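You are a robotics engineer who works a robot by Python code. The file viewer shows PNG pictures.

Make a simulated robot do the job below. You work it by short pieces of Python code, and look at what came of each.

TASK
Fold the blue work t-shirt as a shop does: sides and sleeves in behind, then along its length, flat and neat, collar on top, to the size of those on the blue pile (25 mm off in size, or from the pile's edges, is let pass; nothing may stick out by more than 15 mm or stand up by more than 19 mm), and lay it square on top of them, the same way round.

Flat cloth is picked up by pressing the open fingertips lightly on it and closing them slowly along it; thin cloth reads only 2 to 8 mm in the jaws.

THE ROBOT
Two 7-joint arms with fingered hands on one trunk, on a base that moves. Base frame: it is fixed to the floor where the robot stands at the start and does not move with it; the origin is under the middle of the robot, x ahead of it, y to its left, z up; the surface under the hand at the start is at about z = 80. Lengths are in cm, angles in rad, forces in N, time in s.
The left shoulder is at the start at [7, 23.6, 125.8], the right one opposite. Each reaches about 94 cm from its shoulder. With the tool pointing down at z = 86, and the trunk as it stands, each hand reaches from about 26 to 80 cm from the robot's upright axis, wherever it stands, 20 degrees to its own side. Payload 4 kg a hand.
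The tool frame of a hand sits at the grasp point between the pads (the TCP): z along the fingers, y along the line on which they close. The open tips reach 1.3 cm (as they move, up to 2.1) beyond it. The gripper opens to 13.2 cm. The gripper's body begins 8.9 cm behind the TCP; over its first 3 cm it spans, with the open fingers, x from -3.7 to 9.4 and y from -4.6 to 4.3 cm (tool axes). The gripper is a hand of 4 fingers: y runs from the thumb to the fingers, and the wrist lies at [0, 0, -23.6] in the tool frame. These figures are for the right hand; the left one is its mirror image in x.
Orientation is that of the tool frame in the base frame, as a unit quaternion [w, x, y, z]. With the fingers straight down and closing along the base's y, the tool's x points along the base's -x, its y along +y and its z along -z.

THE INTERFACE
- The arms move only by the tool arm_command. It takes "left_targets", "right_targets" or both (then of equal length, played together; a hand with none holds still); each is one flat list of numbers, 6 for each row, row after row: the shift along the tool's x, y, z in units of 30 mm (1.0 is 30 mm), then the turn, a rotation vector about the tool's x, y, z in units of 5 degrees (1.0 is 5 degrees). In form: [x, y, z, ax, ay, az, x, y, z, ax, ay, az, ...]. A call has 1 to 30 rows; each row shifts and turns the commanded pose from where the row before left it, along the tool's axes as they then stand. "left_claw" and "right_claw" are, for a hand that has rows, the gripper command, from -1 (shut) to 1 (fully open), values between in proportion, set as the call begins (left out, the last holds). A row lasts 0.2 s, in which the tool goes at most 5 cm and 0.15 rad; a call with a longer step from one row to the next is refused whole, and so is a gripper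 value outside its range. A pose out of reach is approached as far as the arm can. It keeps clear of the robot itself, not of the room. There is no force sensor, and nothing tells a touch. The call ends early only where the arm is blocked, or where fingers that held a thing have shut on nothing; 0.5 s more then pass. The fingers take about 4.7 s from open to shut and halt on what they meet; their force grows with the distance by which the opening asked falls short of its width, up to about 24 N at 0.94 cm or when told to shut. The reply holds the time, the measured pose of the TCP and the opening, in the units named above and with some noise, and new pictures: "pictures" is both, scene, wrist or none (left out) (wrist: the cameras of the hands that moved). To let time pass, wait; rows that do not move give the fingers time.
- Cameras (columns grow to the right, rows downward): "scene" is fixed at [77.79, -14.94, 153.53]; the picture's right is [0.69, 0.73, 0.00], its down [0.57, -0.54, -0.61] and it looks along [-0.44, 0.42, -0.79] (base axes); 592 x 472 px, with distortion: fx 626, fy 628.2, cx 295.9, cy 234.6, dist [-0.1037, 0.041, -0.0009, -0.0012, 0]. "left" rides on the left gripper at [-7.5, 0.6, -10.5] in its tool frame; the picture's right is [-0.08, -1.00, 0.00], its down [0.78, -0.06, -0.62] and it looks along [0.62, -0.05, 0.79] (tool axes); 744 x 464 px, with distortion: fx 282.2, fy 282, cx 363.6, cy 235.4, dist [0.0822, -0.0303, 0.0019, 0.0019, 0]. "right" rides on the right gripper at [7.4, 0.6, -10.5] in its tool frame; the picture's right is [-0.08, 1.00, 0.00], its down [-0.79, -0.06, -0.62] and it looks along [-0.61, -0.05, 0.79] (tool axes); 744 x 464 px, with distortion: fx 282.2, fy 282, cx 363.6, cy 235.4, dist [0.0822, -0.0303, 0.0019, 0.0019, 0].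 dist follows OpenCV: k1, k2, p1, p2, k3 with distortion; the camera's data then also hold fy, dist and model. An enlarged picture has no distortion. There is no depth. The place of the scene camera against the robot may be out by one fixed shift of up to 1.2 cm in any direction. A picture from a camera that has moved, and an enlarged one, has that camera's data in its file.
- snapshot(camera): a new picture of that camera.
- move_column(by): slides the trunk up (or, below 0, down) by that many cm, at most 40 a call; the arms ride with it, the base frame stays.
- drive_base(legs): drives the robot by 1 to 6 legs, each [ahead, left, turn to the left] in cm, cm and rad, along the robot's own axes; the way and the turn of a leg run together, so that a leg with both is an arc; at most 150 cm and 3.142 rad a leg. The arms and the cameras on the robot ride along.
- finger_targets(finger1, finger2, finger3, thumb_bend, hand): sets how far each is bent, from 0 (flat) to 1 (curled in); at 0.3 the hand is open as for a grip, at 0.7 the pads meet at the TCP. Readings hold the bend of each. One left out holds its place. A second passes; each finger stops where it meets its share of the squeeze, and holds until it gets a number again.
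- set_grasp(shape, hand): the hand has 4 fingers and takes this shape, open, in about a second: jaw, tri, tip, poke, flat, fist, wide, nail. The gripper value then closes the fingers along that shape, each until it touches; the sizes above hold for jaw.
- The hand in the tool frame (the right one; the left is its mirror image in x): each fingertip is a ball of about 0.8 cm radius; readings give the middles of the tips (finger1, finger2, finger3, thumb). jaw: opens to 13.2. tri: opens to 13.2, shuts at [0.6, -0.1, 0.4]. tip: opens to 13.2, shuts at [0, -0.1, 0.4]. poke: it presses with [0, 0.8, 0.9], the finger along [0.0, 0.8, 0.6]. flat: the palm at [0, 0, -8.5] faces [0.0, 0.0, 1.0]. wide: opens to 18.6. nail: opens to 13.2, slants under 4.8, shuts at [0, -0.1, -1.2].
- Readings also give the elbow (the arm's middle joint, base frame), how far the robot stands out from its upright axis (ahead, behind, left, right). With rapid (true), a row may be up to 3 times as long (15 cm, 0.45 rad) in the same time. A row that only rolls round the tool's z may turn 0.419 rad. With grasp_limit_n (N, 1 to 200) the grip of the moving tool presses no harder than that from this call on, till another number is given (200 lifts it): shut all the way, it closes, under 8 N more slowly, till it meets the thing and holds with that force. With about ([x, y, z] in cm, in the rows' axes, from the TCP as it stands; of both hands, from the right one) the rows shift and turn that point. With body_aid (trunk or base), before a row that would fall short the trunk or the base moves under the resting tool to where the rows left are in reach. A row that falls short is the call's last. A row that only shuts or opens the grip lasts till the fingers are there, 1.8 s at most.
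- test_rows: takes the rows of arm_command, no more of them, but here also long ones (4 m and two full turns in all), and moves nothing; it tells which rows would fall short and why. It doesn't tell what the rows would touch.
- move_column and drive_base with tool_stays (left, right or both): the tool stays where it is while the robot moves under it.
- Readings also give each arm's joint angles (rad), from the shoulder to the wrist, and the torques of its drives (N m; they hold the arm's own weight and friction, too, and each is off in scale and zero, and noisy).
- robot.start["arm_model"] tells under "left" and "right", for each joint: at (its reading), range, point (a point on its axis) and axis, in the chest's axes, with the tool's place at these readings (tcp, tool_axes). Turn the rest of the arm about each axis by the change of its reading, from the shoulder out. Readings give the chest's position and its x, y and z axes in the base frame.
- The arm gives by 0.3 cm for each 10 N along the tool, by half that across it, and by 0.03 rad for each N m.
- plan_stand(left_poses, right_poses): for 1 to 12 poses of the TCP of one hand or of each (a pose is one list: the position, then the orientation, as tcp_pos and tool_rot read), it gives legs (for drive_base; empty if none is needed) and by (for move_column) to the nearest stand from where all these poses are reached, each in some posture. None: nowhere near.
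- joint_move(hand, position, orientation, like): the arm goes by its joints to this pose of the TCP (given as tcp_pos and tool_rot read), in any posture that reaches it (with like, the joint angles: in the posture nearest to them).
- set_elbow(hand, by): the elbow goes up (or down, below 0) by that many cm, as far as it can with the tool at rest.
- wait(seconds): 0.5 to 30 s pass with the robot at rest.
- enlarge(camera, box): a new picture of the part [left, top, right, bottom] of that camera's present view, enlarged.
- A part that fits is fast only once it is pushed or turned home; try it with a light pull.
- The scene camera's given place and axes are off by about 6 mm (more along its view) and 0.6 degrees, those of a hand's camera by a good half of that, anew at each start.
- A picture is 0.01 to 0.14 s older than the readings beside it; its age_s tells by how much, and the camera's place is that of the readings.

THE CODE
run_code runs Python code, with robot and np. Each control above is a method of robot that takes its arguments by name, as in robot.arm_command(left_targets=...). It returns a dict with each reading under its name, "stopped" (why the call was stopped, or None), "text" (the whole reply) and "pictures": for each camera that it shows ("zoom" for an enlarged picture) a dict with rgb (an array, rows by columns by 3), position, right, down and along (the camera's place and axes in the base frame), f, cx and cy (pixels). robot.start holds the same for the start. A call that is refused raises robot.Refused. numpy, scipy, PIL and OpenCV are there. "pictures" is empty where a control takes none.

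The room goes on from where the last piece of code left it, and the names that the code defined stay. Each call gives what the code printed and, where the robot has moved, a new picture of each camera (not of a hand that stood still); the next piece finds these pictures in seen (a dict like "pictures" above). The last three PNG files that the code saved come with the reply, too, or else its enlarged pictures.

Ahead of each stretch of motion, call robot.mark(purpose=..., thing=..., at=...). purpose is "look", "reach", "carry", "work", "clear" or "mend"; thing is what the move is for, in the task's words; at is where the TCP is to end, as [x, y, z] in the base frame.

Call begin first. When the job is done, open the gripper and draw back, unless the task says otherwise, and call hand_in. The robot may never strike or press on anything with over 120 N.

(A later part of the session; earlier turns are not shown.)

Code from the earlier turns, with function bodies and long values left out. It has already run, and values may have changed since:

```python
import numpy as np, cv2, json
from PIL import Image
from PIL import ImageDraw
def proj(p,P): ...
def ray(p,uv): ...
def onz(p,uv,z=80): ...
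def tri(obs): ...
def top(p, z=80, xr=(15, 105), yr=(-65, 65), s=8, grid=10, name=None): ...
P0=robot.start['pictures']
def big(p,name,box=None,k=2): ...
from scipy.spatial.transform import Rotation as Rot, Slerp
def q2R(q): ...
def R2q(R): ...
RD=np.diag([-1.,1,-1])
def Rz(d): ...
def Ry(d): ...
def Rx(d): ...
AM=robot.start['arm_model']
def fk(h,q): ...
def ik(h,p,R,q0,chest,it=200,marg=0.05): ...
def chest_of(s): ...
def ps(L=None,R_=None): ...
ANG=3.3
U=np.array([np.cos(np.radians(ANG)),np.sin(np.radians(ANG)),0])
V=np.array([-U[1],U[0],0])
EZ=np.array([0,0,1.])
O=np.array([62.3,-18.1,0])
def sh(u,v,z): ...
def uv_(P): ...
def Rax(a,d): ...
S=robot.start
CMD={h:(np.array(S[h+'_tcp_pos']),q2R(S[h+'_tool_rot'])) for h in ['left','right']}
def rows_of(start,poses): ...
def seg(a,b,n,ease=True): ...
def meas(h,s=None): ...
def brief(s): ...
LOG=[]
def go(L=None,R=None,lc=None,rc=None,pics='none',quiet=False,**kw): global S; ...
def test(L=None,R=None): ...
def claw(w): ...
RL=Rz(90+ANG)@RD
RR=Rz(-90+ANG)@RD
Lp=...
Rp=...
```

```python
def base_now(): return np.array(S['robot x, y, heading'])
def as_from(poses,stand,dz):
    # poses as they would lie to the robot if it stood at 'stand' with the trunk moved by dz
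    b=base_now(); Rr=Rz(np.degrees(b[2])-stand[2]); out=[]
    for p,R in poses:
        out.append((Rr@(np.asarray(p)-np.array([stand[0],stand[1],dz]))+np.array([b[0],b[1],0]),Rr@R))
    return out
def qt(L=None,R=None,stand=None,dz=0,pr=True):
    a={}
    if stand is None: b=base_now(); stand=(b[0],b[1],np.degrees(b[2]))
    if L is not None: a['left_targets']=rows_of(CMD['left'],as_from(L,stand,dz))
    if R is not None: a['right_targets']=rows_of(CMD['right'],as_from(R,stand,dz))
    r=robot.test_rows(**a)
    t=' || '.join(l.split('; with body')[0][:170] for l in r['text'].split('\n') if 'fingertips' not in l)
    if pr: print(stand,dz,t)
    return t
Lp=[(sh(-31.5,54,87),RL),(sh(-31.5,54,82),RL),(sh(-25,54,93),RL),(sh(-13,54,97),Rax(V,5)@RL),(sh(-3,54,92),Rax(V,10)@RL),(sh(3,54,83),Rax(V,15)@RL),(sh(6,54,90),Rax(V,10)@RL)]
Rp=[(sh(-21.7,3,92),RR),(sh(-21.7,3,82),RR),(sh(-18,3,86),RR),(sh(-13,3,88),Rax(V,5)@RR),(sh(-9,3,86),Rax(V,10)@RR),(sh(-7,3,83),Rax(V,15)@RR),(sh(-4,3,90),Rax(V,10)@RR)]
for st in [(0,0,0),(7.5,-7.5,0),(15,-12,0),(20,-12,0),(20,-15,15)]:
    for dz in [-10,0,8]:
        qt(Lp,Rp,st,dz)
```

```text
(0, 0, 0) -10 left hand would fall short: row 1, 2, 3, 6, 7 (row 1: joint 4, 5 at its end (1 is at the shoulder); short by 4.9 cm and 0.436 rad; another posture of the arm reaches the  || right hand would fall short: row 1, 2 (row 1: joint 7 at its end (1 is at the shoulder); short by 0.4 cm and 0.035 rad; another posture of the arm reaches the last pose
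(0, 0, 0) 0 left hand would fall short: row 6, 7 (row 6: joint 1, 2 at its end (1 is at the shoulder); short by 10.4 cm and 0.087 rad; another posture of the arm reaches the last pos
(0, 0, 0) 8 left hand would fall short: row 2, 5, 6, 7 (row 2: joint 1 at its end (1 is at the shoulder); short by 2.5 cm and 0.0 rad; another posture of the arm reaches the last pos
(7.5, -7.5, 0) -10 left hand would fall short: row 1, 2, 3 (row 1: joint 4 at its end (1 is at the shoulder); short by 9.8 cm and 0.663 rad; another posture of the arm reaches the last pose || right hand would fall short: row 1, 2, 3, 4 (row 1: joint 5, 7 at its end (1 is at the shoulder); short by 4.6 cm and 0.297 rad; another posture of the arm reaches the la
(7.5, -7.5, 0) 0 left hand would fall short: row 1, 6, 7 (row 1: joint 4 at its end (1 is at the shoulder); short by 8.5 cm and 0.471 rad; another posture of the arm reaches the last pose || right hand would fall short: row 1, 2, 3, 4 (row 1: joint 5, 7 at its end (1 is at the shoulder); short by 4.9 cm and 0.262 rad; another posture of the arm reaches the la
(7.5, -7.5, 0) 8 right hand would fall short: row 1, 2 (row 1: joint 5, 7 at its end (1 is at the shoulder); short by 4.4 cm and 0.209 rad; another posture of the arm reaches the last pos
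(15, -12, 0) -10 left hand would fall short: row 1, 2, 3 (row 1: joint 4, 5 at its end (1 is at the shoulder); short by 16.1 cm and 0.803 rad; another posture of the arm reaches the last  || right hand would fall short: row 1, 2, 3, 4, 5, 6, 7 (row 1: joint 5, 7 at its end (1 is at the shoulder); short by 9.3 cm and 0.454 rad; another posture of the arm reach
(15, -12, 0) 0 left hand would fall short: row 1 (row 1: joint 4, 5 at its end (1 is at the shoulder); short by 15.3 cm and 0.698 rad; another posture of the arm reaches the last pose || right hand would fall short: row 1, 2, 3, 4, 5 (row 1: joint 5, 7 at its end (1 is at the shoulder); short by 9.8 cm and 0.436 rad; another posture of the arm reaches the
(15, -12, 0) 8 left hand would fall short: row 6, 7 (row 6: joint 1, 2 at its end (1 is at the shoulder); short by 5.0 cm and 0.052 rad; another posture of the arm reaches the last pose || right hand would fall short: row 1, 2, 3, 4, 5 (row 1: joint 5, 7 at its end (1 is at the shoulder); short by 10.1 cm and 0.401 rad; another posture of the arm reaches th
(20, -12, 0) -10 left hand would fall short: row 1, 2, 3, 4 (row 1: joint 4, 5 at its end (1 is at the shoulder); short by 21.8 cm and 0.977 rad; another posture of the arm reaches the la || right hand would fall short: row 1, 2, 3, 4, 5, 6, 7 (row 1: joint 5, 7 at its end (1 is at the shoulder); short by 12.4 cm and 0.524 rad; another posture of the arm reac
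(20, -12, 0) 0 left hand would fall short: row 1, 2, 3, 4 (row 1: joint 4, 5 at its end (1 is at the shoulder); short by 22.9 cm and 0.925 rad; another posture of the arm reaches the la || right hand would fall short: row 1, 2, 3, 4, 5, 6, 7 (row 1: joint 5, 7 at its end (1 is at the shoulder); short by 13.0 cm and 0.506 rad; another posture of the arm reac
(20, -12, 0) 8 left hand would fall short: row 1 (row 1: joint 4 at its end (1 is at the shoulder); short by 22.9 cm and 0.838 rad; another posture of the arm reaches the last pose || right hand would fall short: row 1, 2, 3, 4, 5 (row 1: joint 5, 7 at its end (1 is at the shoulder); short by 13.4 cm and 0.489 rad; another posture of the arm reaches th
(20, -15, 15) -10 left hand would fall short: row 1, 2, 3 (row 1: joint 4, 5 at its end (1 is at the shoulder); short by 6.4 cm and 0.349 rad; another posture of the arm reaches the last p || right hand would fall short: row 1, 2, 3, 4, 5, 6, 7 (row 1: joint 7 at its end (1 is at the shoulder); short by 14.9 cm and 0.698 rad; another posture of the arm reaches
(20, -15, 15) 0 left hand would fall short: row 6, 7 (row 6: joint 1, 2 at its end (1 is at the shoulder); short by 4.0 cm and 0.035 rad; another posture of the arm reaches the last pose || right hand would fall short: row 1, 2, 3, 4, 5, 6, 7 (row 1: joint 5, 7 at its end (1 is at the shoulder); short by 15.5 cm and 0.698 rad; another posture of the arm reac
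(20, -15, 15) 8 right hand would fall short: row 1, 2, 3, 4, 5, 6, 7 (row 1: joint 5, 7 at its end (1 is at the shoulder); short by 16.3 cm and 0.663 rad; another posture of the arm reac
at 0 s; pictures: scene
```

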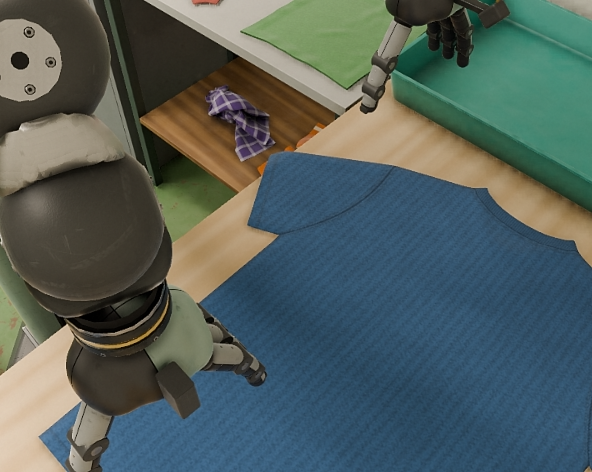

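```python
import time
# vectorised FK / IK
def rodr(a,th):
    K=np.array([[0,-a[2],a[1]],[a[2],0,-a[0]],[-a[1],a[0],0]])
    return np.eye(3)+np.sin(th)[:,None,None]*K+(1-np.cos(th))[:,None,None]*(K@K)
def fkv(h,Q):
    m=AM[h];N=len(Q);R=np.tile(np.eye(3),(N,1,1));t=np.zeros((N,3));pts=[];ax=[]
    for i in range(7):
        a=np.array(m['axis'][i]);a=a/np.linalg.norm(a);p=np.array(m['point'][i])
        pts.append(R@p+t);ax.append(R@a);Ri=rodr(a,Q[:,i]-m['at'][i])
        t=np.einsum('nij,nj->ni',R,p-Ri@p)+t;R=R@Ri
    return R@np.array(m['tcp'])+t,R@np.array(m['tool_axes']).T,np.stack(pts,1),np.stack(ax,1)
def ikv(h,pl,Rl,Q,it=60,marg=0.03):
    lo,hi=np.array(AM[h]['range']).T;lo=lo+marg;hi=hi-marg;Q=Q.copy()
    for _ in range(it):
        t,Rc,pts,ax=fkv(h,Q)
        e=np.c_[pl-t,20*Rot.from_matrix(Rl@Rc.transpose(0,2,1)).as_rotvec()]
        if np.abs(e).max()<0.02: break
        J=np.concatenate([np.cross(ax,t[:,None]-pts),20*ax],2).transpose(0,2,1)
        free=np.ones_like(Q)
        for _ in range(2):
            Jf=J*free[:,None,:]
            dq=np.einsum('nij,ni->nj',Jf,np.linalg.solve(Jf@Jf.transpose(0,2,1)+0.5*np.eye(6),e[...,None])[...,0])
            free[((Q<=lo+1e-6)&(dq<0))|((Q>=hi-1e-6)&(dq>0))]=0
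        dq*=np.minimum(1,0.35/np.maximum(abs(dq).max(1),1e-9))[:,None];Q=np.clip(Q+dq,lo,hi)
    return Q,np.linalg.norm(e,axis=1),pts
def local(p,R,stand,dz):
    Rb=Rz(stand[2]); c=np.array([stand[0],stand[1],125.77+dz])+Rb@np.array([0.7,0.2,0])
    return Rb.T@(np.asarray(p)-c),Rb.T@R
rng=np.random.default_rng(0)
def sols(h,p,R,stand,dz,N=300):
    lo,hi=np.array(AM[h]['range']).T
    pl,Rl=local(p,R,stand,dz)
    Q,e,pts=ikv(h,pl,Rl,rng.uniform(lo,hi,(N,7)))
    ok=e<0.1; return Q[ok],pts[ok]
np.set_printoptions(precision=2,suppress=True,linewidth=170)
def show(h,p,R,stand,dz):
    Q,pts=sols(h,p,R,stand,dz)
    print(h,np.round(p,1),stand,dz,len(Q))
    if not len(Q): return
    sg=1 if h=='left' else -1
    for name,mask in [('q3<0',Q[:,2]<-0.0),('q3>0',Q[:,2]>=0)]:
        q=Q[mask];e=pts[mask,3]
        if not len(q): continue
        o=np.argsort(sg*e[:,1])
        for i in o[np.linspace(0,len(o)-1,4).astype(int)]: print('   ',name,q[i],'elbow',e[i])
t0=time.time()
show('left',sh(-31.5,54,82),RL,(0,0,0),0)
show('left',sh(3,54,83),Rax(V,10)@RL,(0,0,0),0)
show('right',sh(-21.7,3,82),RR,(0,0,0),0)
show('right',sh(-7,3,83),Rax(V,10)@RR,(0,0,0),0)
print(time.time()-t0)
```

```text
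left [27.7 34.  82. ] (0, 0, 0) 0 142
    q3<0 [-0.95  2.54 -0.14  2.43 -0.23 -0.33 -0.45] elbow [31.39 43.54 14.09]
    q3<0 [ 1.91  1.33 -2.54  2.41 -1.05 -0.39 -0.57] elbow [17.03 56.67  1.09]
    q3<0 [ 1.7   1.38 -2.28  2.41 -1.13 -0.4  -0.58] elbow [15.77 57.05 -0.76]
    q3<0 [ 1.04  1.42 -1.56  2.4  -1.27 -0.42 -0.6 ] elbow [13.77 57.3  -4.  ]
    q3>0 [ 1.69 -0.37  2.28  2.41  1.01 -0.39 -0.26] elbow [39.81 13.02  2.15]
    q3>0 [ 1.69 -0.37  2.28  2.41  1.01 -0.39 -0.26] elbow [39.82 13.06  2.2 ]
    q3>0 [ 1.9  -0.15  2.53  2.42  0.67 -0.36 -0.3 ] elbow [40.17 20.14  8.9 ]
    q3>0 [-1.12  1.87  0.46  2.41 -0.99 -0.39 -0.57] elbow [18.16 56.22  2.61]
left [62.2 36.  83. ] (0, 0, 0) 0 131
    q3<0 [ 1.46  0.41 -1.92  0.58 -1.44  0.31 -1.33] elbow [39.28 34.61 -4.61]
    q3<0 [ 1.46  0.41 -1.92  0.58 -1.44  0.31 -1.33] elbow [39.28 34.61 -4.61]
    q3<0 [ 1.66  0.4  -2.49  0.89 -1.02  0.7  -0.94] elbow [39.45 35.06  0.55]
    q3<0 [ 1.59  0.41 -2.3   0.79 -1.2   0.59 -1.1 ] elbow [39.35 35.26 -1.41]
    q3>0 [ 1.6  -0.01  2.32  0.83  1.12  0.64  0.73] elbow [41.38 25.51 -0.79]
    q3>0 [1.69 0.02 2.53 0.95 0.86 0.76 0.51] elbow [41.32 26.01  1.79]
    q3>0 [ 0.68  0.15  0.13  1.1   0.03 -1.97  2.97] elbow [ 30.62  29.07 -24.55]
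    q3>0 [ 0.69  0.18  0.02  1.09  0.29 -1.98  2.78] elbow [ 30.71  29.74 -24.3 ]
right [ 40.5 -16.4  82. ] (0, 0, 0) 0 48
    q3<0 [ 1.76  0.54 -2.28  2.1  -0.96 -0.14  2.97] elbow [ 37.47 -39.4    3.96]
    q3<0 [ 1.49  0.67 -1.91  2.07 -1.26 -0.24  2.89] elbow [ 35.51 -42.87  -3.39]
    q3<0 [ 1.33  0.7  -1.71  2.06 -1.4  -0.3   2.86] elbow [ 34.3  -43.61  -7.15]
    q3<0 [ 1.29  0.7  -1.65  2.05 -1.44 -0.31  2.85] elbow [ 33.97 -43.7   -8.13]
right [ 55.1 -15.5  83. ] (0, 0, 0) 0 36
    q3<0 [ 1.82  0.2  -2.5   1.42 -0.8   0.53  2.75] elbow [ 40.53 -28.66   6.31]
    q3<0 [ 1.62  0.34 -2.09  1.32 -1.2   0.31  2.5 ] elbow [ 40.32 -32.54   0.29]
    q3<0 [ 1.47  0.38 -1.81  1.26 -1.4   0.13  2.4 ] elbow [ 39.78 -33.69  -3.83]
    q3<0 [ 1.45  0.38 -1.76  1.25 -1.44  0.09  2.38] elbow [ 39.66 -33.78  -4.55]
0.5250506401062012
at 0 s; pictures: none, as the robot has not moved
```

```python
def best(h,p,R,stand,dz,N=60):
    lo,hi=np.array(AM[h]['range']).T
    pl,Rl=local(p,R,stand,dz)
    Q0=rng.uniform([0.5,-0.3,-2.55,0.3,-1.4,-0.8,-2.8],[2.6,1.4,-1.2,2.4,0,1.5,2.8],(N,7))
    Q,e,pts=ikv(h,pl,Rl,Q0,it=40,marg=0.0)
    ok=(e<0.1)&(Q[:,2]<0)&(Q[:,0]>0)
    if not ok.any(): return -1,None,None
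    Q=Q[ok];pts=pts[ok];m=np.minimum(Q-lo,hi-Q); m[:,3]=np.minimum(m[:,3],Q[:,3]-0.3); m=m.min(1);i=m.argmax()
    return m[i],Q[i],pts[i,3]
def margins(h,poses,stand,dz): return np.array([best(h,p,R,stand,dz)[0] for p,R in poses])
RR=RL
nearL=[(sh(-31.5,54,87),RL),(sh(-31.5,54,82),RL),(sh(-25,54,93),RL),(sh(-13,54,97),Rax(V,5)@RL),(sh(3,54,83),Rax(V,15)@RL),(sh(6,54,90),Rax(V,10)@RL)]
nearR=[(sh(-21.7,3,87),RR),(sh(-21.7,3,82),RR),(sh(-13,3,88),Rax(V,10)@RR),(sh(-7,3,83),Rax(V,15)@RR),(sh(-4,3,90),Rax(V,10)@RR)]
for dz in [-3,0,3,6]: print('near',dz,margins('left',nearL,(0,0,0),dz),margins('right',nearR,(0,0,0),dz))
farL=[(sh(31,54,88),RL),(sh(31,54,82),RL),(sh(25,54,93),RL),(sh(13,54,97),Rax(V,-5)@RL),(sh(-3,54,83),Rax(V,-15)@RL),(sh(-6,54,90),Rax(V,-10)@RL)]
farR=[(sh(21.7,3,87),RR),(sh(21.7,3,82),RR),(sh(13,3,88),Rax(V,-10)@RR),(sh(7,3,83),Rax(V,-15)@RR),(sh(4,3,90),Rax(V,-10)@RR)]
for st in [(22.5,-7.5,0),(22.5,-7.5,-8),(20,-7.5,-10)]:
    for dz in [0,-8,-15,-20]: print('far',st,dz,margins('left',farL,st,dz),margins('right',farR,st,dz))
```

```text
near -3 [-1.    0.05  0.08  0.17  0.06  0.07] [0.3  0.37 0.35 0.29 0.3 ]
near 0 [0.01 0.11 0.11 0.2  0.   0.11] [0.34 0.38 0.36 0.32 0.31]
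near 3 [ 0.07  0.19  0.15  0.23 -1.    0.07] [0.38 0.41 0.37 0.32 0.32]
near 6 [ 0.14  0.26  0.19  0.25 -1.    0.09] [0.41 0.42 0.38 0.33 0.33]
far (22.5, -7.5, 0) 0 [0.2  0.12 0.27 0.18 0.23 0.09] [0.39 0.41 0.44 0.43 0.37]
far (22.5, -7.5, 0) -8 [0.18 0.24 0.17 0.08 0.11 0.01] [0.37 0.39 0.43 0.4  0.3 ]
far (22.5, -7.5, 0) -15 [0.06 0.17 0.08 0.04 0.04 0.  ] [0.35 0.36 0.43 0.34 0.3 ]
far (22.5, -7.5, 0) -20 [-1.    0.09  0.03  0.    0.02  0.03] [0.32 0.33 0.42 0.33 0.33]
far (22.5, -7.5, -8) 0 [0.3  0.37 0.23 0.03 0.21 0.05] [0.28 0.25 0.44 0.45 0.44]
far (22.5, -7.5, -8) -8 [ 0.2   0.28  0.12 -1.    0.07 -1.  ] [0.29 0.29 0.46 0.44 0.42]
far (22.5, -7.5, -8) -15 [ 0.11  0.19  0.03 -1.   -1.   -1.  ] [0.28 0.28 0.46 0.46 0.42]
far (22.5, -7.5, -8) -20 [ 0.02  0.12 -1.   -1.   -1.   -1.  ] [0.26 0.28 0.45 0.44 0.42]
far (20, -7.5, -10) 0 [0.27 0.23 0.23 0.03 0.25 0.1 ] [0.1  0.05 0.45 0.45 0.46]
far (20, -7.5, -10) -8 [ 0.17  0.26  0.1  -1.    0.11  0.01] [0.13 0.12 0.45 0.47 0.49]
far (20, -7.5, -10) -15 [ 0.07  0.17  0.03 -1.    0.04  0.  ] [0.12 0.13 0.46 0.48 0.44]
far (20, -7.5, -10) -20 [-1.    0.09 -1.   -1.    0.02  0.04] [0.1  0.12 0.45 0.48 0.52]
at 0 s; pictures: none, as the robot has not moved
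```

```python
Lw=seg(CMD['left'],(np.array([38.,36.5,100]),Rz(45)@RD),16)
Rw=seg(CMD['right'],(np.array([40.5,-19,104.]),RD),16)
qt(Lw,Rw)
print(margins('left',[(sh(2,54,83),Rax(V,t)@RL) for t in (0,8,12,15)],(0,0,0),0))
robot.mark(purpose='reach',thing='near side of the blue work t-shirt (hem corner and sleeve)',at=[40.5,-16.4,82])
r=go(Lw,Rw,lc=claw(3.8),rc=claw(3.8),pics='both')
print(r['left_fingertips'],r['right_fingertips'])
P1=r['pictures']
top(P1['right'],z=86.3,xr=(25,85),yr=(-65,-10),s=14,grid=5,name='a.png')
top(P0['right'],z=86.3,xr=(25,85),yr=(-65,-10),s=14,grid=5,name='b.png')
```

```text
(np.float64(-0.03), np.float64(-0.14), np.float64(-0.057295779513082325)) 0 every row is in reach
[0.38 0.31 0.24 0.16]
t 4.3 stopped None base [-0.03, -0.14, -0.001] chest z 125.85
  left [ 37.88  36.43 100.13] err [-0.12 -0.07  0.13] rot err [0.1 0.  0.1] w 3.76 bend [0.59, 0.59, 0.59, 0.58]
     q [-0.333, 2.197, 0.195, 2.321, -1.018, 0.29, -1.351] tq [13.87, 13.46, 4.64, -2.67, -0.12, 0.01, 0.04] elb [16.7, 51.31, 144.61]
  right [ 40.32 -19.11 104.08] err [-0.18 -0.11  0.08] rot err [ 0.1 -0.2 -0.1] w 3.85 bend [0.59, 0.59, 0.59, 0.58]
     q [2.272, 0.742, -2.066, 2.309, -1.236, 0.37, 1.504] tq [14.61, -4.41, 7.6, -1.17, 0.01, -0.01, 0.07] elb [28.89, -45.0, 142.5]
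[[-2.23, 2.66, 0.53], [0.01, 2.68, 0.42], [2.31, 2.71, 0.53], [0.11, -2.87, 0.36]] [[2.29, 2.72, 0.48], [0.0, 2.66, 0.5], [-2.25, 2.68, 0.5], [0.03, -2.79, 0.31]]
at 4 s; pictures: scene, right, left, a.png, b.png
```

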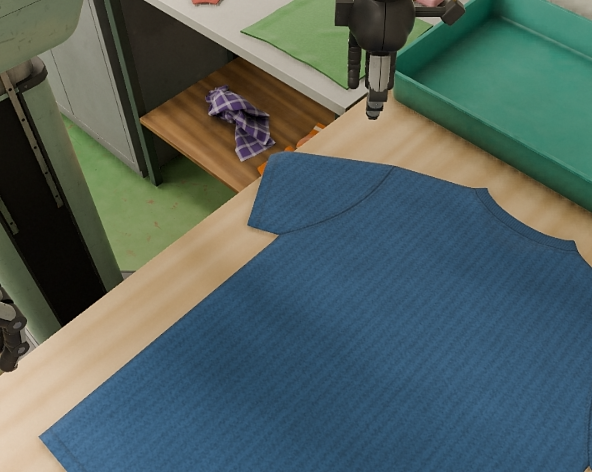

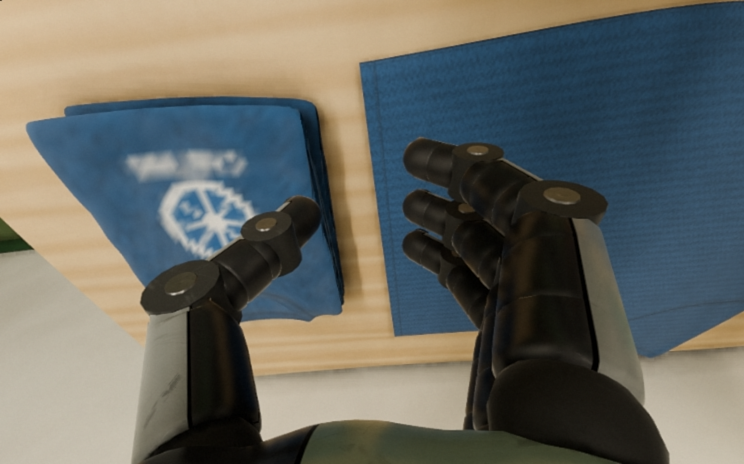

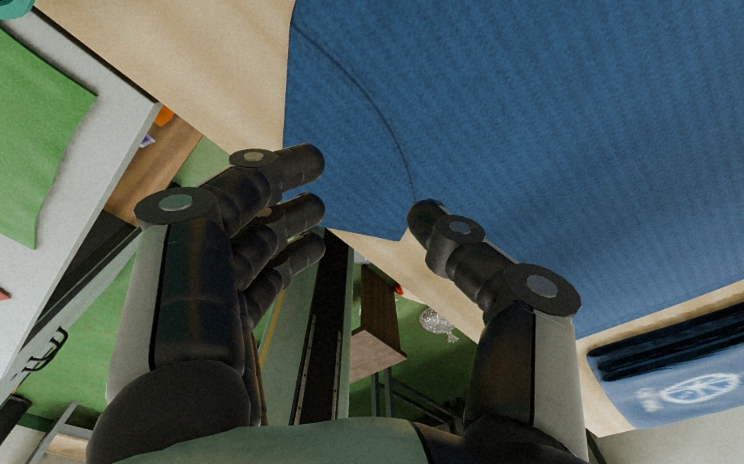

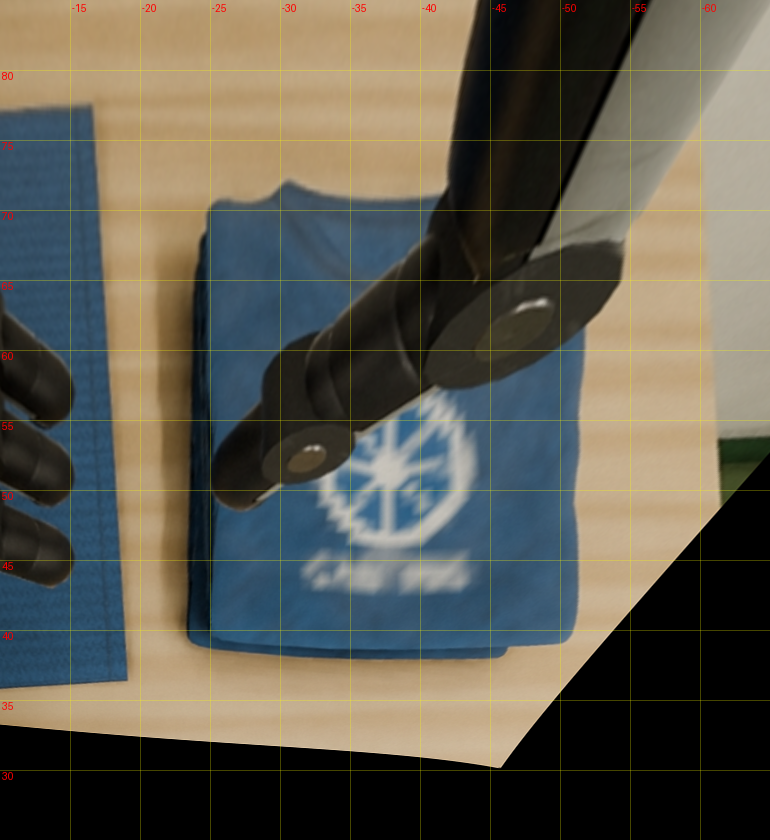

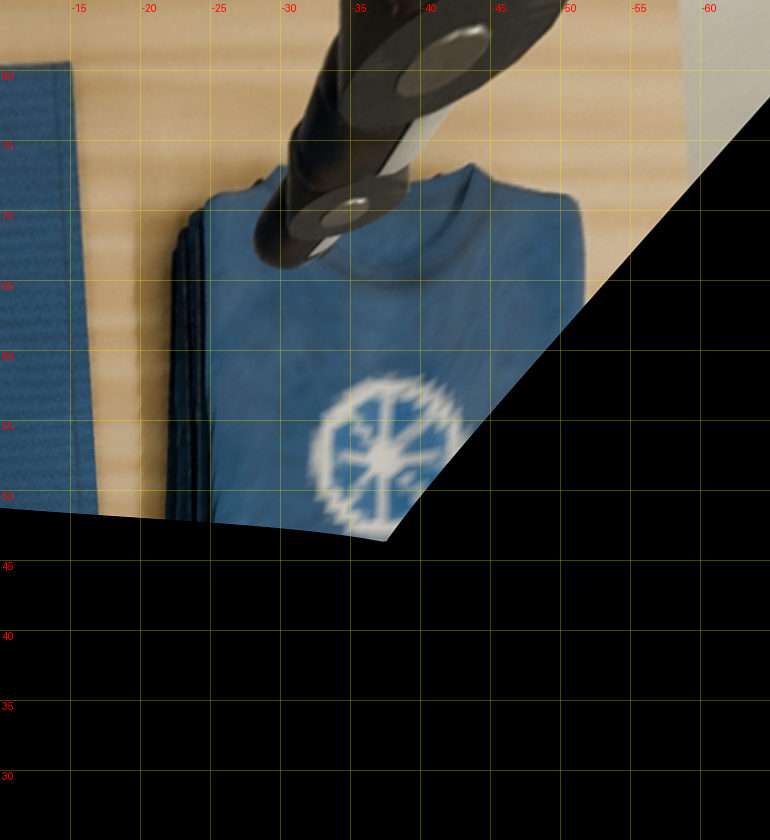

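```python
def px_top(c,r,z,xr,yr,s): return np.array([xr[1]-r/s,yr[1]-c/s,z])
def tri_top(lst):
    return tri([(p,proj(p,px_top(c,r,z,xr,yr,s))) for p,c,r,z,xr,yr,s in lst])
A=(86.3,(25,85),(-65,-10),14)
print('logo',tri_top([(P1['right'],389,471)+A,(P0['right'],384,457)+A]))
print('collar tip',tri_top([(P1['right'],289,181)+A,(P0['right'],283,163)+A]))
print('corner',tri_top([(P1['right'],212,203)+A,(P0['right'],210,198)+A]))
print('hem',tri_top([(P1['right'],92,104)+A,(P0['right'],71,61)+A]))
r=robot.enlarge(camera='left',box=[570,290,744,440]); Z8=r['pictures']['zoom']
r=robot.enlarge(camera='right',box=[10,70,370,340]); Z9=r['pictures']['zoom']
r=robot.enlarge(camera='right',box=[600,270,744,400]); Z10=r['pictures']['zoom']
```

```text
logo (array([ 52.51, -39.  ,  84.6 ]), [np.float64(0.04893723008720623), np.float64(0.048937230087197074)])
collar tip (array([ 74.87, -31.54,  84.35]), [np.float64(0.06693901187358596), np.float64(0.0669390118735663)])
corner (array([ 71.23, -25.28,  85.76]), [np.float64(0.01317230413586376), np.float64(0.013172304135868253)])
hem (array([ 86.42, -16.22,  80.76]), [np.float64(0.04588011672728833), np.float64(0.045880116727277744)])
at 4 s; pictures: 092_zoom.png, 093_zoom.png, 094_zoom.png
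```

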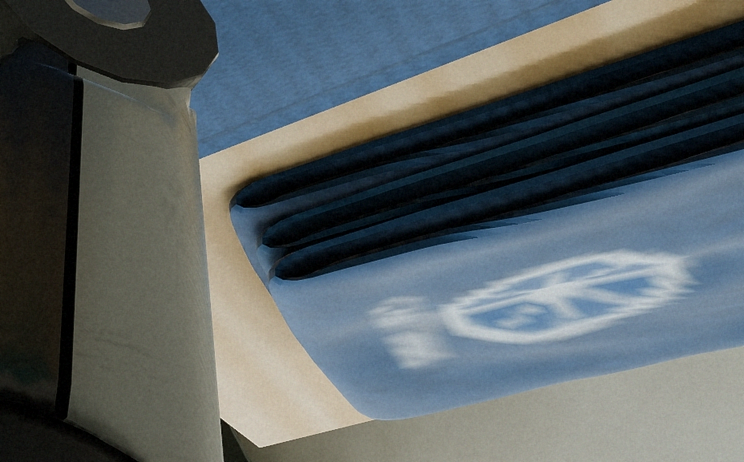

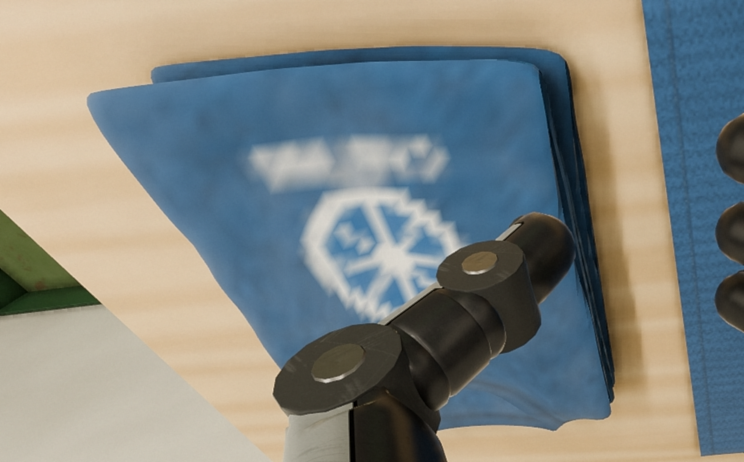

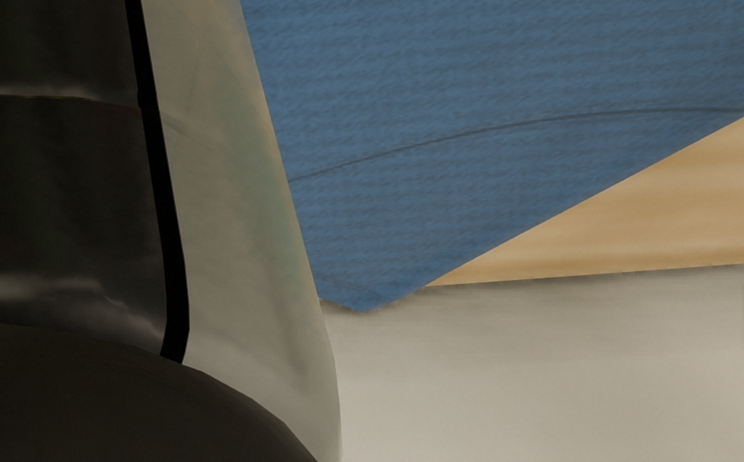

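```python
print('logo 3 views',tri([(P1['right'],proj(P1['right'],px_top(389,471,*A))),(P0['right'],proj(P0['right'],px_top(384,457,*A))),(Z8,(560,296))]))
print('near-left top corner',tri([(Z9,(537,66)),(Z8,(274,279))]))
print('near-right top corner',tri([(Z9,(88,97)),(Z8,(366,418))]))
print('near-left bottom corner',tri([(Z9,(563,56)),(Z8,(233,200))]))
top(P1['right'],z=84.5,xr=(30,82),yr=(-62,-15),s=18,grid=5,name='a.png')
top(P0['right'],z=84.5,xr=(30,82),yr=(-62,-15),s=18,grid=5,name='b.png')
top(P1['scene'],z=80.1,xr=(20,90),yr=(-25,62),s=11,grid=5,name='c.png')
```

```text
logo 3 views (array([ 52.75, -39.15,  84.44]), [np.float64(0.14590269438468034), np.float64(0.2105447521440143), np.float64(0.3206010081726356)])
near-left top corner (array([ 40.31, -25.43,  84.61]), [np.float64(0.2860096408310013), np.float64(0.28600964083101776)])
near-right top corner (array([ 39.85, -52.64,  84.42]), [np.float64(0.1653186307297676), np.float64(0.16531863072976113)])
near-left bottom corner (array([ 40.81, -24.6 ,  80.22]), [np.float64(0.21322901144442727), np.float64(0.2132290114444171)])
at 4 s; pictures: a.png, b.png, c.png
```

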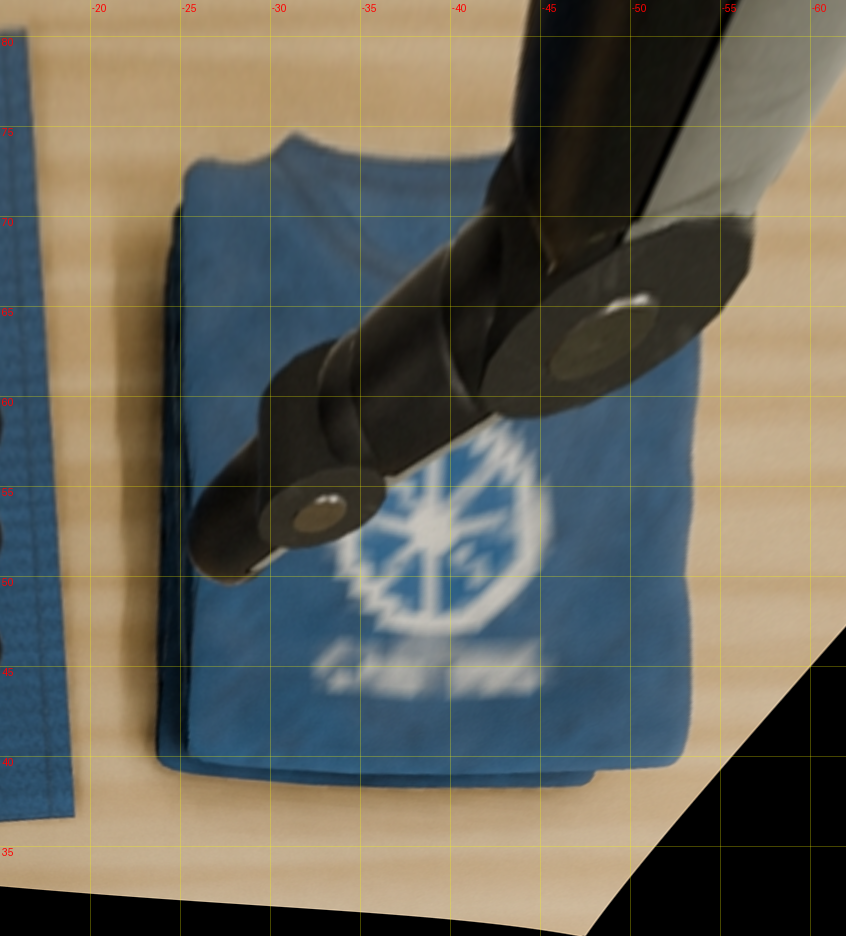

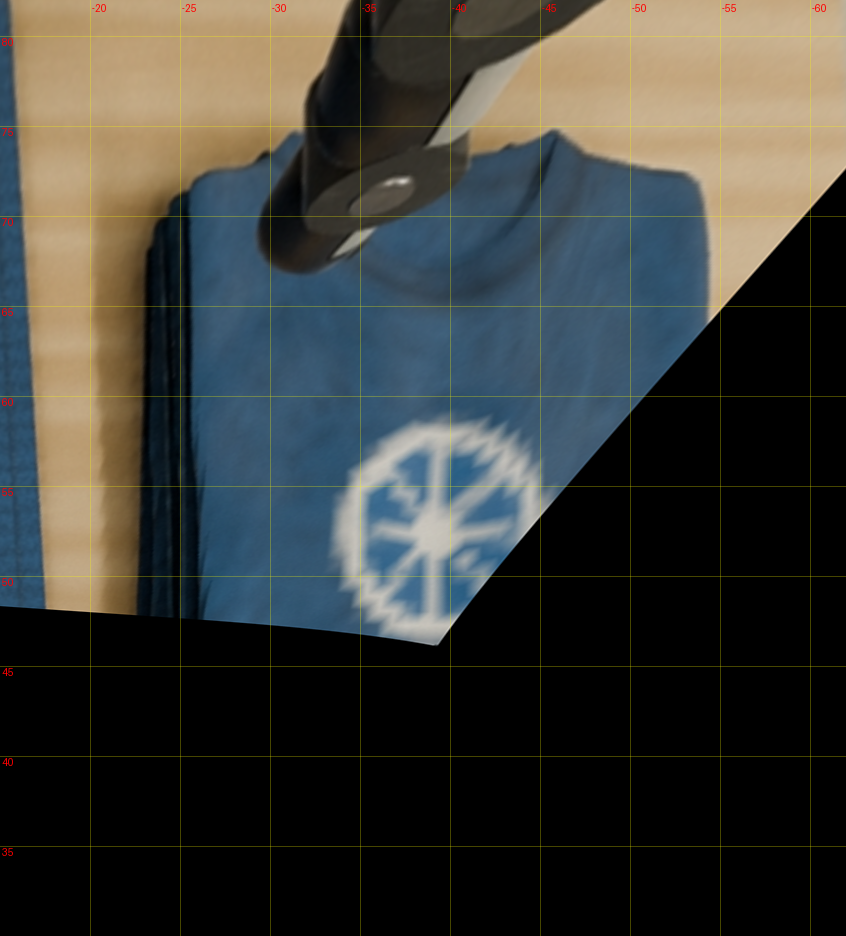

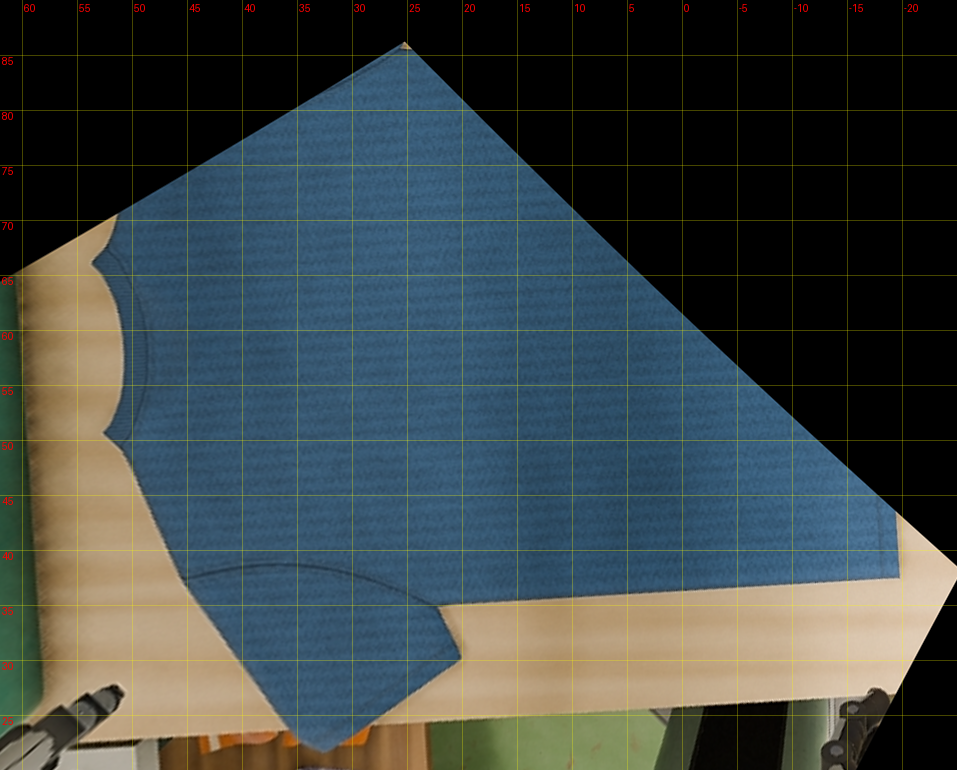

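```python
pL=sh(-25.5,54,92)
m,qL,el=best('left',pL,RL,(0,0,0),0,N=200); print(m,qL,el)
q0=np.array(S['left_joint angles']); cp,cR=chest_of(S)
for t in np.linspace(0,1,9):
    tt,R,pts,_=fk('left',q0+(qL-q0)*t); print(np.round(cp+tt,1),R[:,2],'elbow',cp+pts[3])
Q,pts=sols('left',pL,RL,(0,0,0),0); 
for q,e in list(zip(Q,pts[:,3]))[:200]:
    if q[2]<0 and q[0]>0: print(q,e)
```

```text
0.10512086161460221 [ 2.09  1.32 -2.26  2.41 -1.36 -0.05 -0.48] [17.03 56.48  3.85]
[ 37.6  36.4 100.4] [ 0.  0. -1.] elbow [ 16.58  51.24 144.69]
[ 35.5  41.2 100.4] [ 0.05 -0.01 -1.  ] elbow [ 10.48  53.83 142.73]
[33.4 42.6 98.6] [ 0.08 -0.07 -0.99] elbow [  6.23  55.86 138.86]
[32.2 41.1 96.1] [ 0.09 -0.15 -0.98] elbow [  4.38  57.28 134.11]
[31.9 37.8 93.8] [ 0.08 -0.23 -0.97] elbow [  4.95  58.1  129.66]
[32.1 34.3 92.2] [ 0.05 -0.26 -0.96] elbow [  7.46  58.34 126.52]
[32.4 31.8 91.4] [ 0.01 -0.24 -0.97] elbow [ 11.06  58.1  125.38]
[32.8 31.6 91.3] [-0.01 -0.15 -0.99] elbow [ 14.7   57.46 126.51]
[33.4 34.2 92.1] [-0. -0. -1.] elbow [ 17.36  56.54 129.7 ]
[ 2.04  1.33 -2.2   2.41 -1.38 -0.05 -0.48] [16.95 56.56  3.31]
[ 1.93  1.35 -2.07  2.41 -1.41 -0.06 -0.48] [16.82 56.68  2.35]
[ 1.97  1.34 -2.12  2.41 -1.4  -0.06 -0.48] [16.86 56.64  2.7 ]
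[ 2.31  1.26 -2.53  2.41 -1.25 -0.04 -0.47] [17.51 55.87  6.67]
[ 2.25  1.28 -2.45  2.41 -1.29 -0.04 -0.47] [17.33 56.12  5.68]
[ 2.31  1.26 -2.53  2.41 -1.25 -0.04 -0.47] [17.5  55.89  6.61]
[ 2.31  1.26 -2.53  2.41 -1.25 -0.04 -0.47] [17.51 55.87  6.67]
[ 2.31  1.25 -2.54  2.41 -1.25 -0.04 -0.47] [17.52 55.87  6.69]
[ 2.25  1.28 -2.46  2.41 -1.28 -0.04 -0.47] [17.35 56.09  5.8 ]
[ 2.31  1.26 -2.53  2.41 -1.25 -0.04 -0.47] [17.51 55.87  6.66]
[ 1.93  1.35 -2.08  2.41 -1.41 -0.06 -0.48] [16.83 56.67  2.41]
[ 1.86  1.35 -2.    2.41 -1.43 -0.06 -0.48] [16.76 56.73  1.85]
[ 2.02  1.33 -2.18  2.41 -1.38 -0.05 -0.48] [16.93 56.58  3.15]
[ 1.88  1.35 -2.02  2.41 -1.42 -0.06 -0.48] [16.78 56.71  2.01]
[ 1.95  1.34 -2.1   2.41 -1.4  -0.06 -0.48] [16.85 56.65  2.56]
[ 1.9   1.35 -2.04  2.41 -1.42 -0.06 -0.48] [16.79 56.7   2.14]
[ 1.84  1.36 -1.98  2.4  -1.43 -0.06 -0.48] [16.74 56.74  1.71]
[ 1.85  1.36 -1.99  2.41 -1.43 -0.06 -0.48] [16.74 56.74  1.75]
[ 1.92  1.35 -2.07  2.41 -1.41 -0.06 -0.48] [16.81 56.68  2.3 ]
[ 2.09  1.32 -2.26  2.41 -1.36 -0.05 -0.48] [17.02 56.48  3.79]
[ 2.22  1.29 -2.41  2.41 -1.3  -0.04 -0.47] [17.26 56.21  5.28]
[ 1.84  1.36 -1.97  2.4  -1.44 -0.06 -0.48] [16.74 56.74  1.68]
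[ 1.91  1.35 -2.05  2.41 -1.42 -0.06 -0.48] [16.8  56.69  2.19]
[ 1.91  1.35 -2.05  2.41 -1.42 -0.06 -0.48] [16.8  56.69  2.19]
[ 1.88  1.35 -2.03  2.41 -1.42 -0.06 -0.48] [16.78 56.71  2.02]
[ 2.31  1.26 -2.53  2.41 -1.25 -0.04 -0.47] [17.51 55.87  6.66]
[ 1.87  1.35 -2.01  2.41 -1.43 -0.06 -0.48] [16.77 56.72  1.94]
[ 1.84  1.36 -1.97  2.4  -1.44 -0.06 -0.48] [16.73 56.74  1.66]
[ 1.85  1.36 -1.98  2.41 -1.43 -0.06 -0.48] [16.74 56.74  1.74]
[ 1.91  1.35 -2.05  2.41 -1.42 -0.06 -0.48] [16.8  56.69  2.19]
[ 1.87  1.35 -2.01  2.41 -1.43 -0.06 -0.48] [16.77 56.72  1.93]
[ 1.85  1.36 -1.99  2.41 -1.43 -0.06 -0.48] [16.75 56.73  1.78]
[ 1.87  1.35 -2.    2.41 -1.43 -0.06 -0.48] [16.76 56.72  1.88]
[ 1.97  1.34 -2.12  2.41 -1.4  -0.06 -0.48] [16.87 56.63  2.72]
[ 1.88  1.35 -2.01  2.41 -1.43 -0.06 -0.48] [16.77 56.72  1.95]
[ 1.9   1.35 -2.04  2.41 -1.42 -0.06 -0.48] [16.79 56.7   2.11]
[ 2.31  1.25 -2.54  2.41 -1.25 -0.04 -0.47] [17.52 55.87  6.69]
[ 1.99  1.34 -2.14  2.41 -1.39 -0.06 -0.48] [16.89 56.62  2.86]
[ 1.95  1.34 -2.1   2.41 -1.4  -0.06 -0.48] [16.85 56.65  2.57]
[ 2.31  1.26 -2.53  2.41 -1.25 -0.04 -0.47] [17.5  55.89  6.61]
[ 2.31  1.26 -2.53  2.41 -1.25 -0.04 -0.47] [17.51 55.87  6.67]
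at 4 s; pictures: none, as the robot has not moved
```

```python
pL=sh(-26,54,90)
m,qL,el=best('left',pL,RL,(0,0,0),0,N=200); print(m,qL)
robot.mark(purpose='reach',thing='near sleeve and hem corner of the blue work t-shirt',at=[float(x) for x in sh(-31.1,54,81.4)])
r=robot.joint_move(hand='left',position=[float(x) for x in pL],orientation=R2q(RL),like=[float(x) for x in qL]); S=r; LOG.append(r)
CMD['left']=(pL,RL); brief(r)
Lw=seg(CMD['left'],(sh(-31.1,54,84),RL),16)
Rw=seg(CMD['right'],(sh(-21.5,3.2,84),RR),16)
# keep the right hand high until it has turned clear of the pile
Rw=[(np.array([p[0],p[1],104-20*((i+1)/16)**1.5]),R) for i,(p,R) in enumerate(Rw)]
Rw[-1]=(sh(-21.5,3.2,84),RR)
t=qt(Lw,Rw)
if 'every row' in t:
    r=go(Lw,Rw,pics='both'); P2=r['pictures']
```

```text
0.11560734374338111 [ 1.93  1.34 -2.16  2.4  -1.35 -0.12 -0.49]
t 9.5 stopped None base [-0.03, -0.14, -0.001] chest z 125.82
  left [33.26 34.34 90.01] err [0.03 0.03 0.01] rot err [ 0.1 -0.1 -0.2] w 3.76 bend [0.59, 0.59, 0.59, 0.58]
     q [1.831, 1.354, -2.04, 2.398, -1.384, -0.122, -0.496] tq [12.62, -5.97, 5.43, 1.38, -0.22, 0.06, 0.05] elb [17.2, 56.89, 127.1]
  right [ 40.34 -19.1  104.08] err [-0.16 -0.1   0.08] rot err [ 0.1 -0.2 -0.1] w 3.85 bend [0.59, 0.59, 0.59, 0.58]
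     q [2.281, 0.74, -2.075, 2.309, -1.227, 0.372, 1.504] tq [14.38, -5.04, 7.37, -1.44, 0.08, -0.05, 0.03] elb [28.79, -44.92, 142.71]
(np.float64(-0.03), np.float64(-0.14), np.float64(-0.057295779513082325)) 0 every row is in reach
t 13.3 stopped None base [-0.03, -0.14, -0.001] chest z 125.7
  left [28.15 34.01 84.01] err [ 0.01 -0.01  0.01] rot err [ 0.2  0.  -0.2] w 3.76 bend [0.59, 0.59, 0.59, 0.58]
     q [1.662, 1.407, -2.138, 2.445, -1.241, -0.354, -0.543] tq [10.57, -3.09, 4.01, 3.15, -0.14, 0.1, 0.04] elb [15.41, 57.39, 124.8]
  right [ 40.44 -16.29  84.07] err [-0.21 -0.15  0.07] rot err [0.  0.  0.1] w 3.85 bend [0.59, 0.59, 0.59, 0.58]
     q [1.787, 0.569, -2.217, 2.136, -1.025, -0.115, -0.155] tq [17.5, -1.95, 7.36, 2.16, 0.06, -0.1, 0.11] elb [37.32, -40.19, 130.4]
at 13 s; pictures: scene, right, left
```

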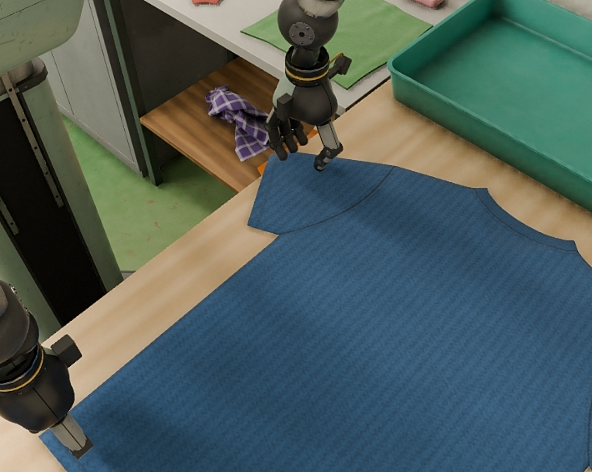

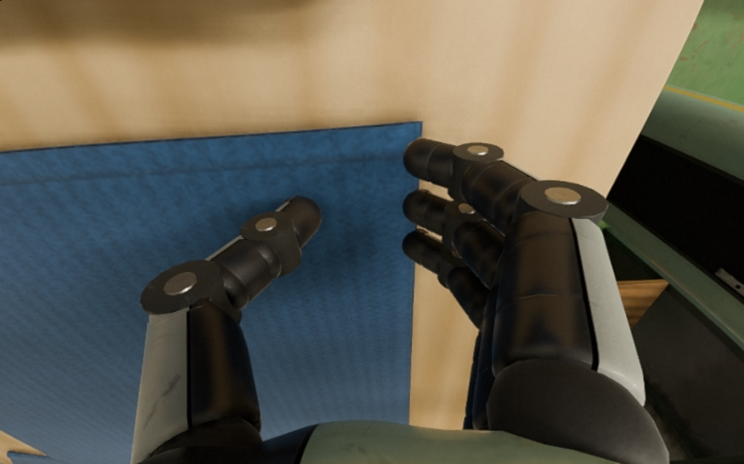

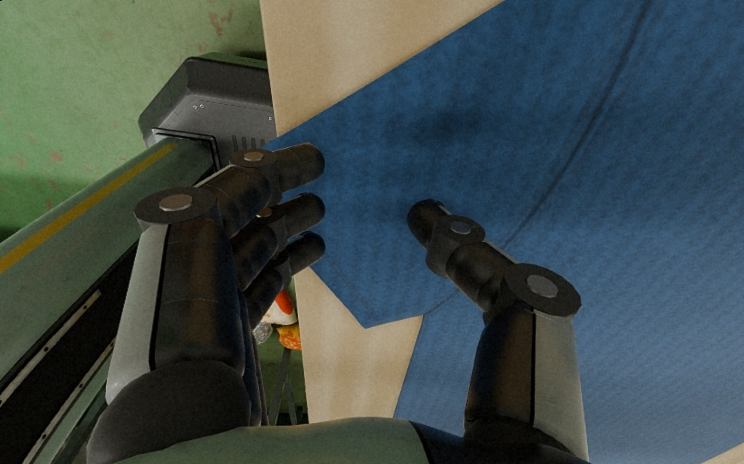

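```python
CMD['right']=(CMD['right'][0]+np.array([-0.19,-0.13,0.07]),CMD['right'][1])
def tips(h,s=None):
    s=s or S; p,R=meas(h,s); return p+np.array(s[h+'_fingertips'])@R.T
def overlay(p,pts,name,k=2,box=None,rad=None):
    im=Image.fromarray(p['rgb']).resize((p['rgb'].shape[1]*k,p['rgb'].shape[0]*k),Image.BICUBIC); d=ImageDraw.Draw(im)
    for P,c,rr in pts:
        u,v=proj(p,P); z=np.linalg.norm(np.asarray(P)-p['position']); r_=max(2,k*p['f']*rr/z)
        d.ellipse([(u+.5)*k-r_,(v+.5)*k-r_,(u+.5)*k+r_,(v+.5)*k+r_],outline=c)
    if box: im=im.crop([b*k for b in box])
    im.save(name)
for h,n in [('left','a.png'),('right','b.png')]:
    T=tips(h); print(h,uv_(T),T[:,2])
    overlay(P2[h],[(t,'red',0.8) for t in T]+[([t[0],t[1],80.1],'yellow',0.1) for t in T],n,k=3,box=(200,80,560,340))
print('hem corner',tri([(P2['right'],(421.5,121.5)),(P1['right'],(360,63))]),tri([(P2['right'],(421.5,121.5)),(P1['scene'],(38.7,436.3))]),uv_(onz(P2['right'],[(421.5,121.5)],80.1)))
print('cuff corner',tri([(P2['left'],(365,328)),(P0['left'],(479,199))]),tri([(P2['left'],(365,328)),(P1['left'],(398,241))]),tri([(P2['left'],(365,328)),(P1['scene'],(247.6,224.7))]))
print('table edge',uv_(onz(P2['left'],[(271,140),(298,300)],80.0)))
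```

```text
left [[-33.75  56.23]
 [-33.77  53.99]
 [-33.81  51.69]
 [-28.22  53.87]] [83.49 83.59 83.47 83.65]
right [[-24.44   0.77]
 [-24.38   3.06]
 [-24.4    5.31]
 [-18.93   3.04]] [83.59 83.57 83.57 83.76]
hem corner (array([ 37.35, -19.16,  79.01]), [np.float64(0.005680824305864696), np.float64(0.005680824305866834)]) (array([ 37.68, -19.66,  80.48]), [np.float64(0.06806442297576956), np.float64(0.06806442297577647)]) [[-24.78   0.03]]
cuff corner (array([30.08, 20.04, 79.85]), [np.float64(0.007595746756618348), np.float64(0.0075957467566189546)]) (array([30.09, 20.  , 79.83]), [np.float64(0.00384388436221982), np.float64(0.003843884362223022)]) (array([30.1 , 20.2 , 79.94]), [np.float64(0.032435457616040275), np.float64(0.03243545761603773)])
table edge [[-36.    55.97]
 [-35.49  43.43]]
at 13 s; pictures: a.png, b.png
```

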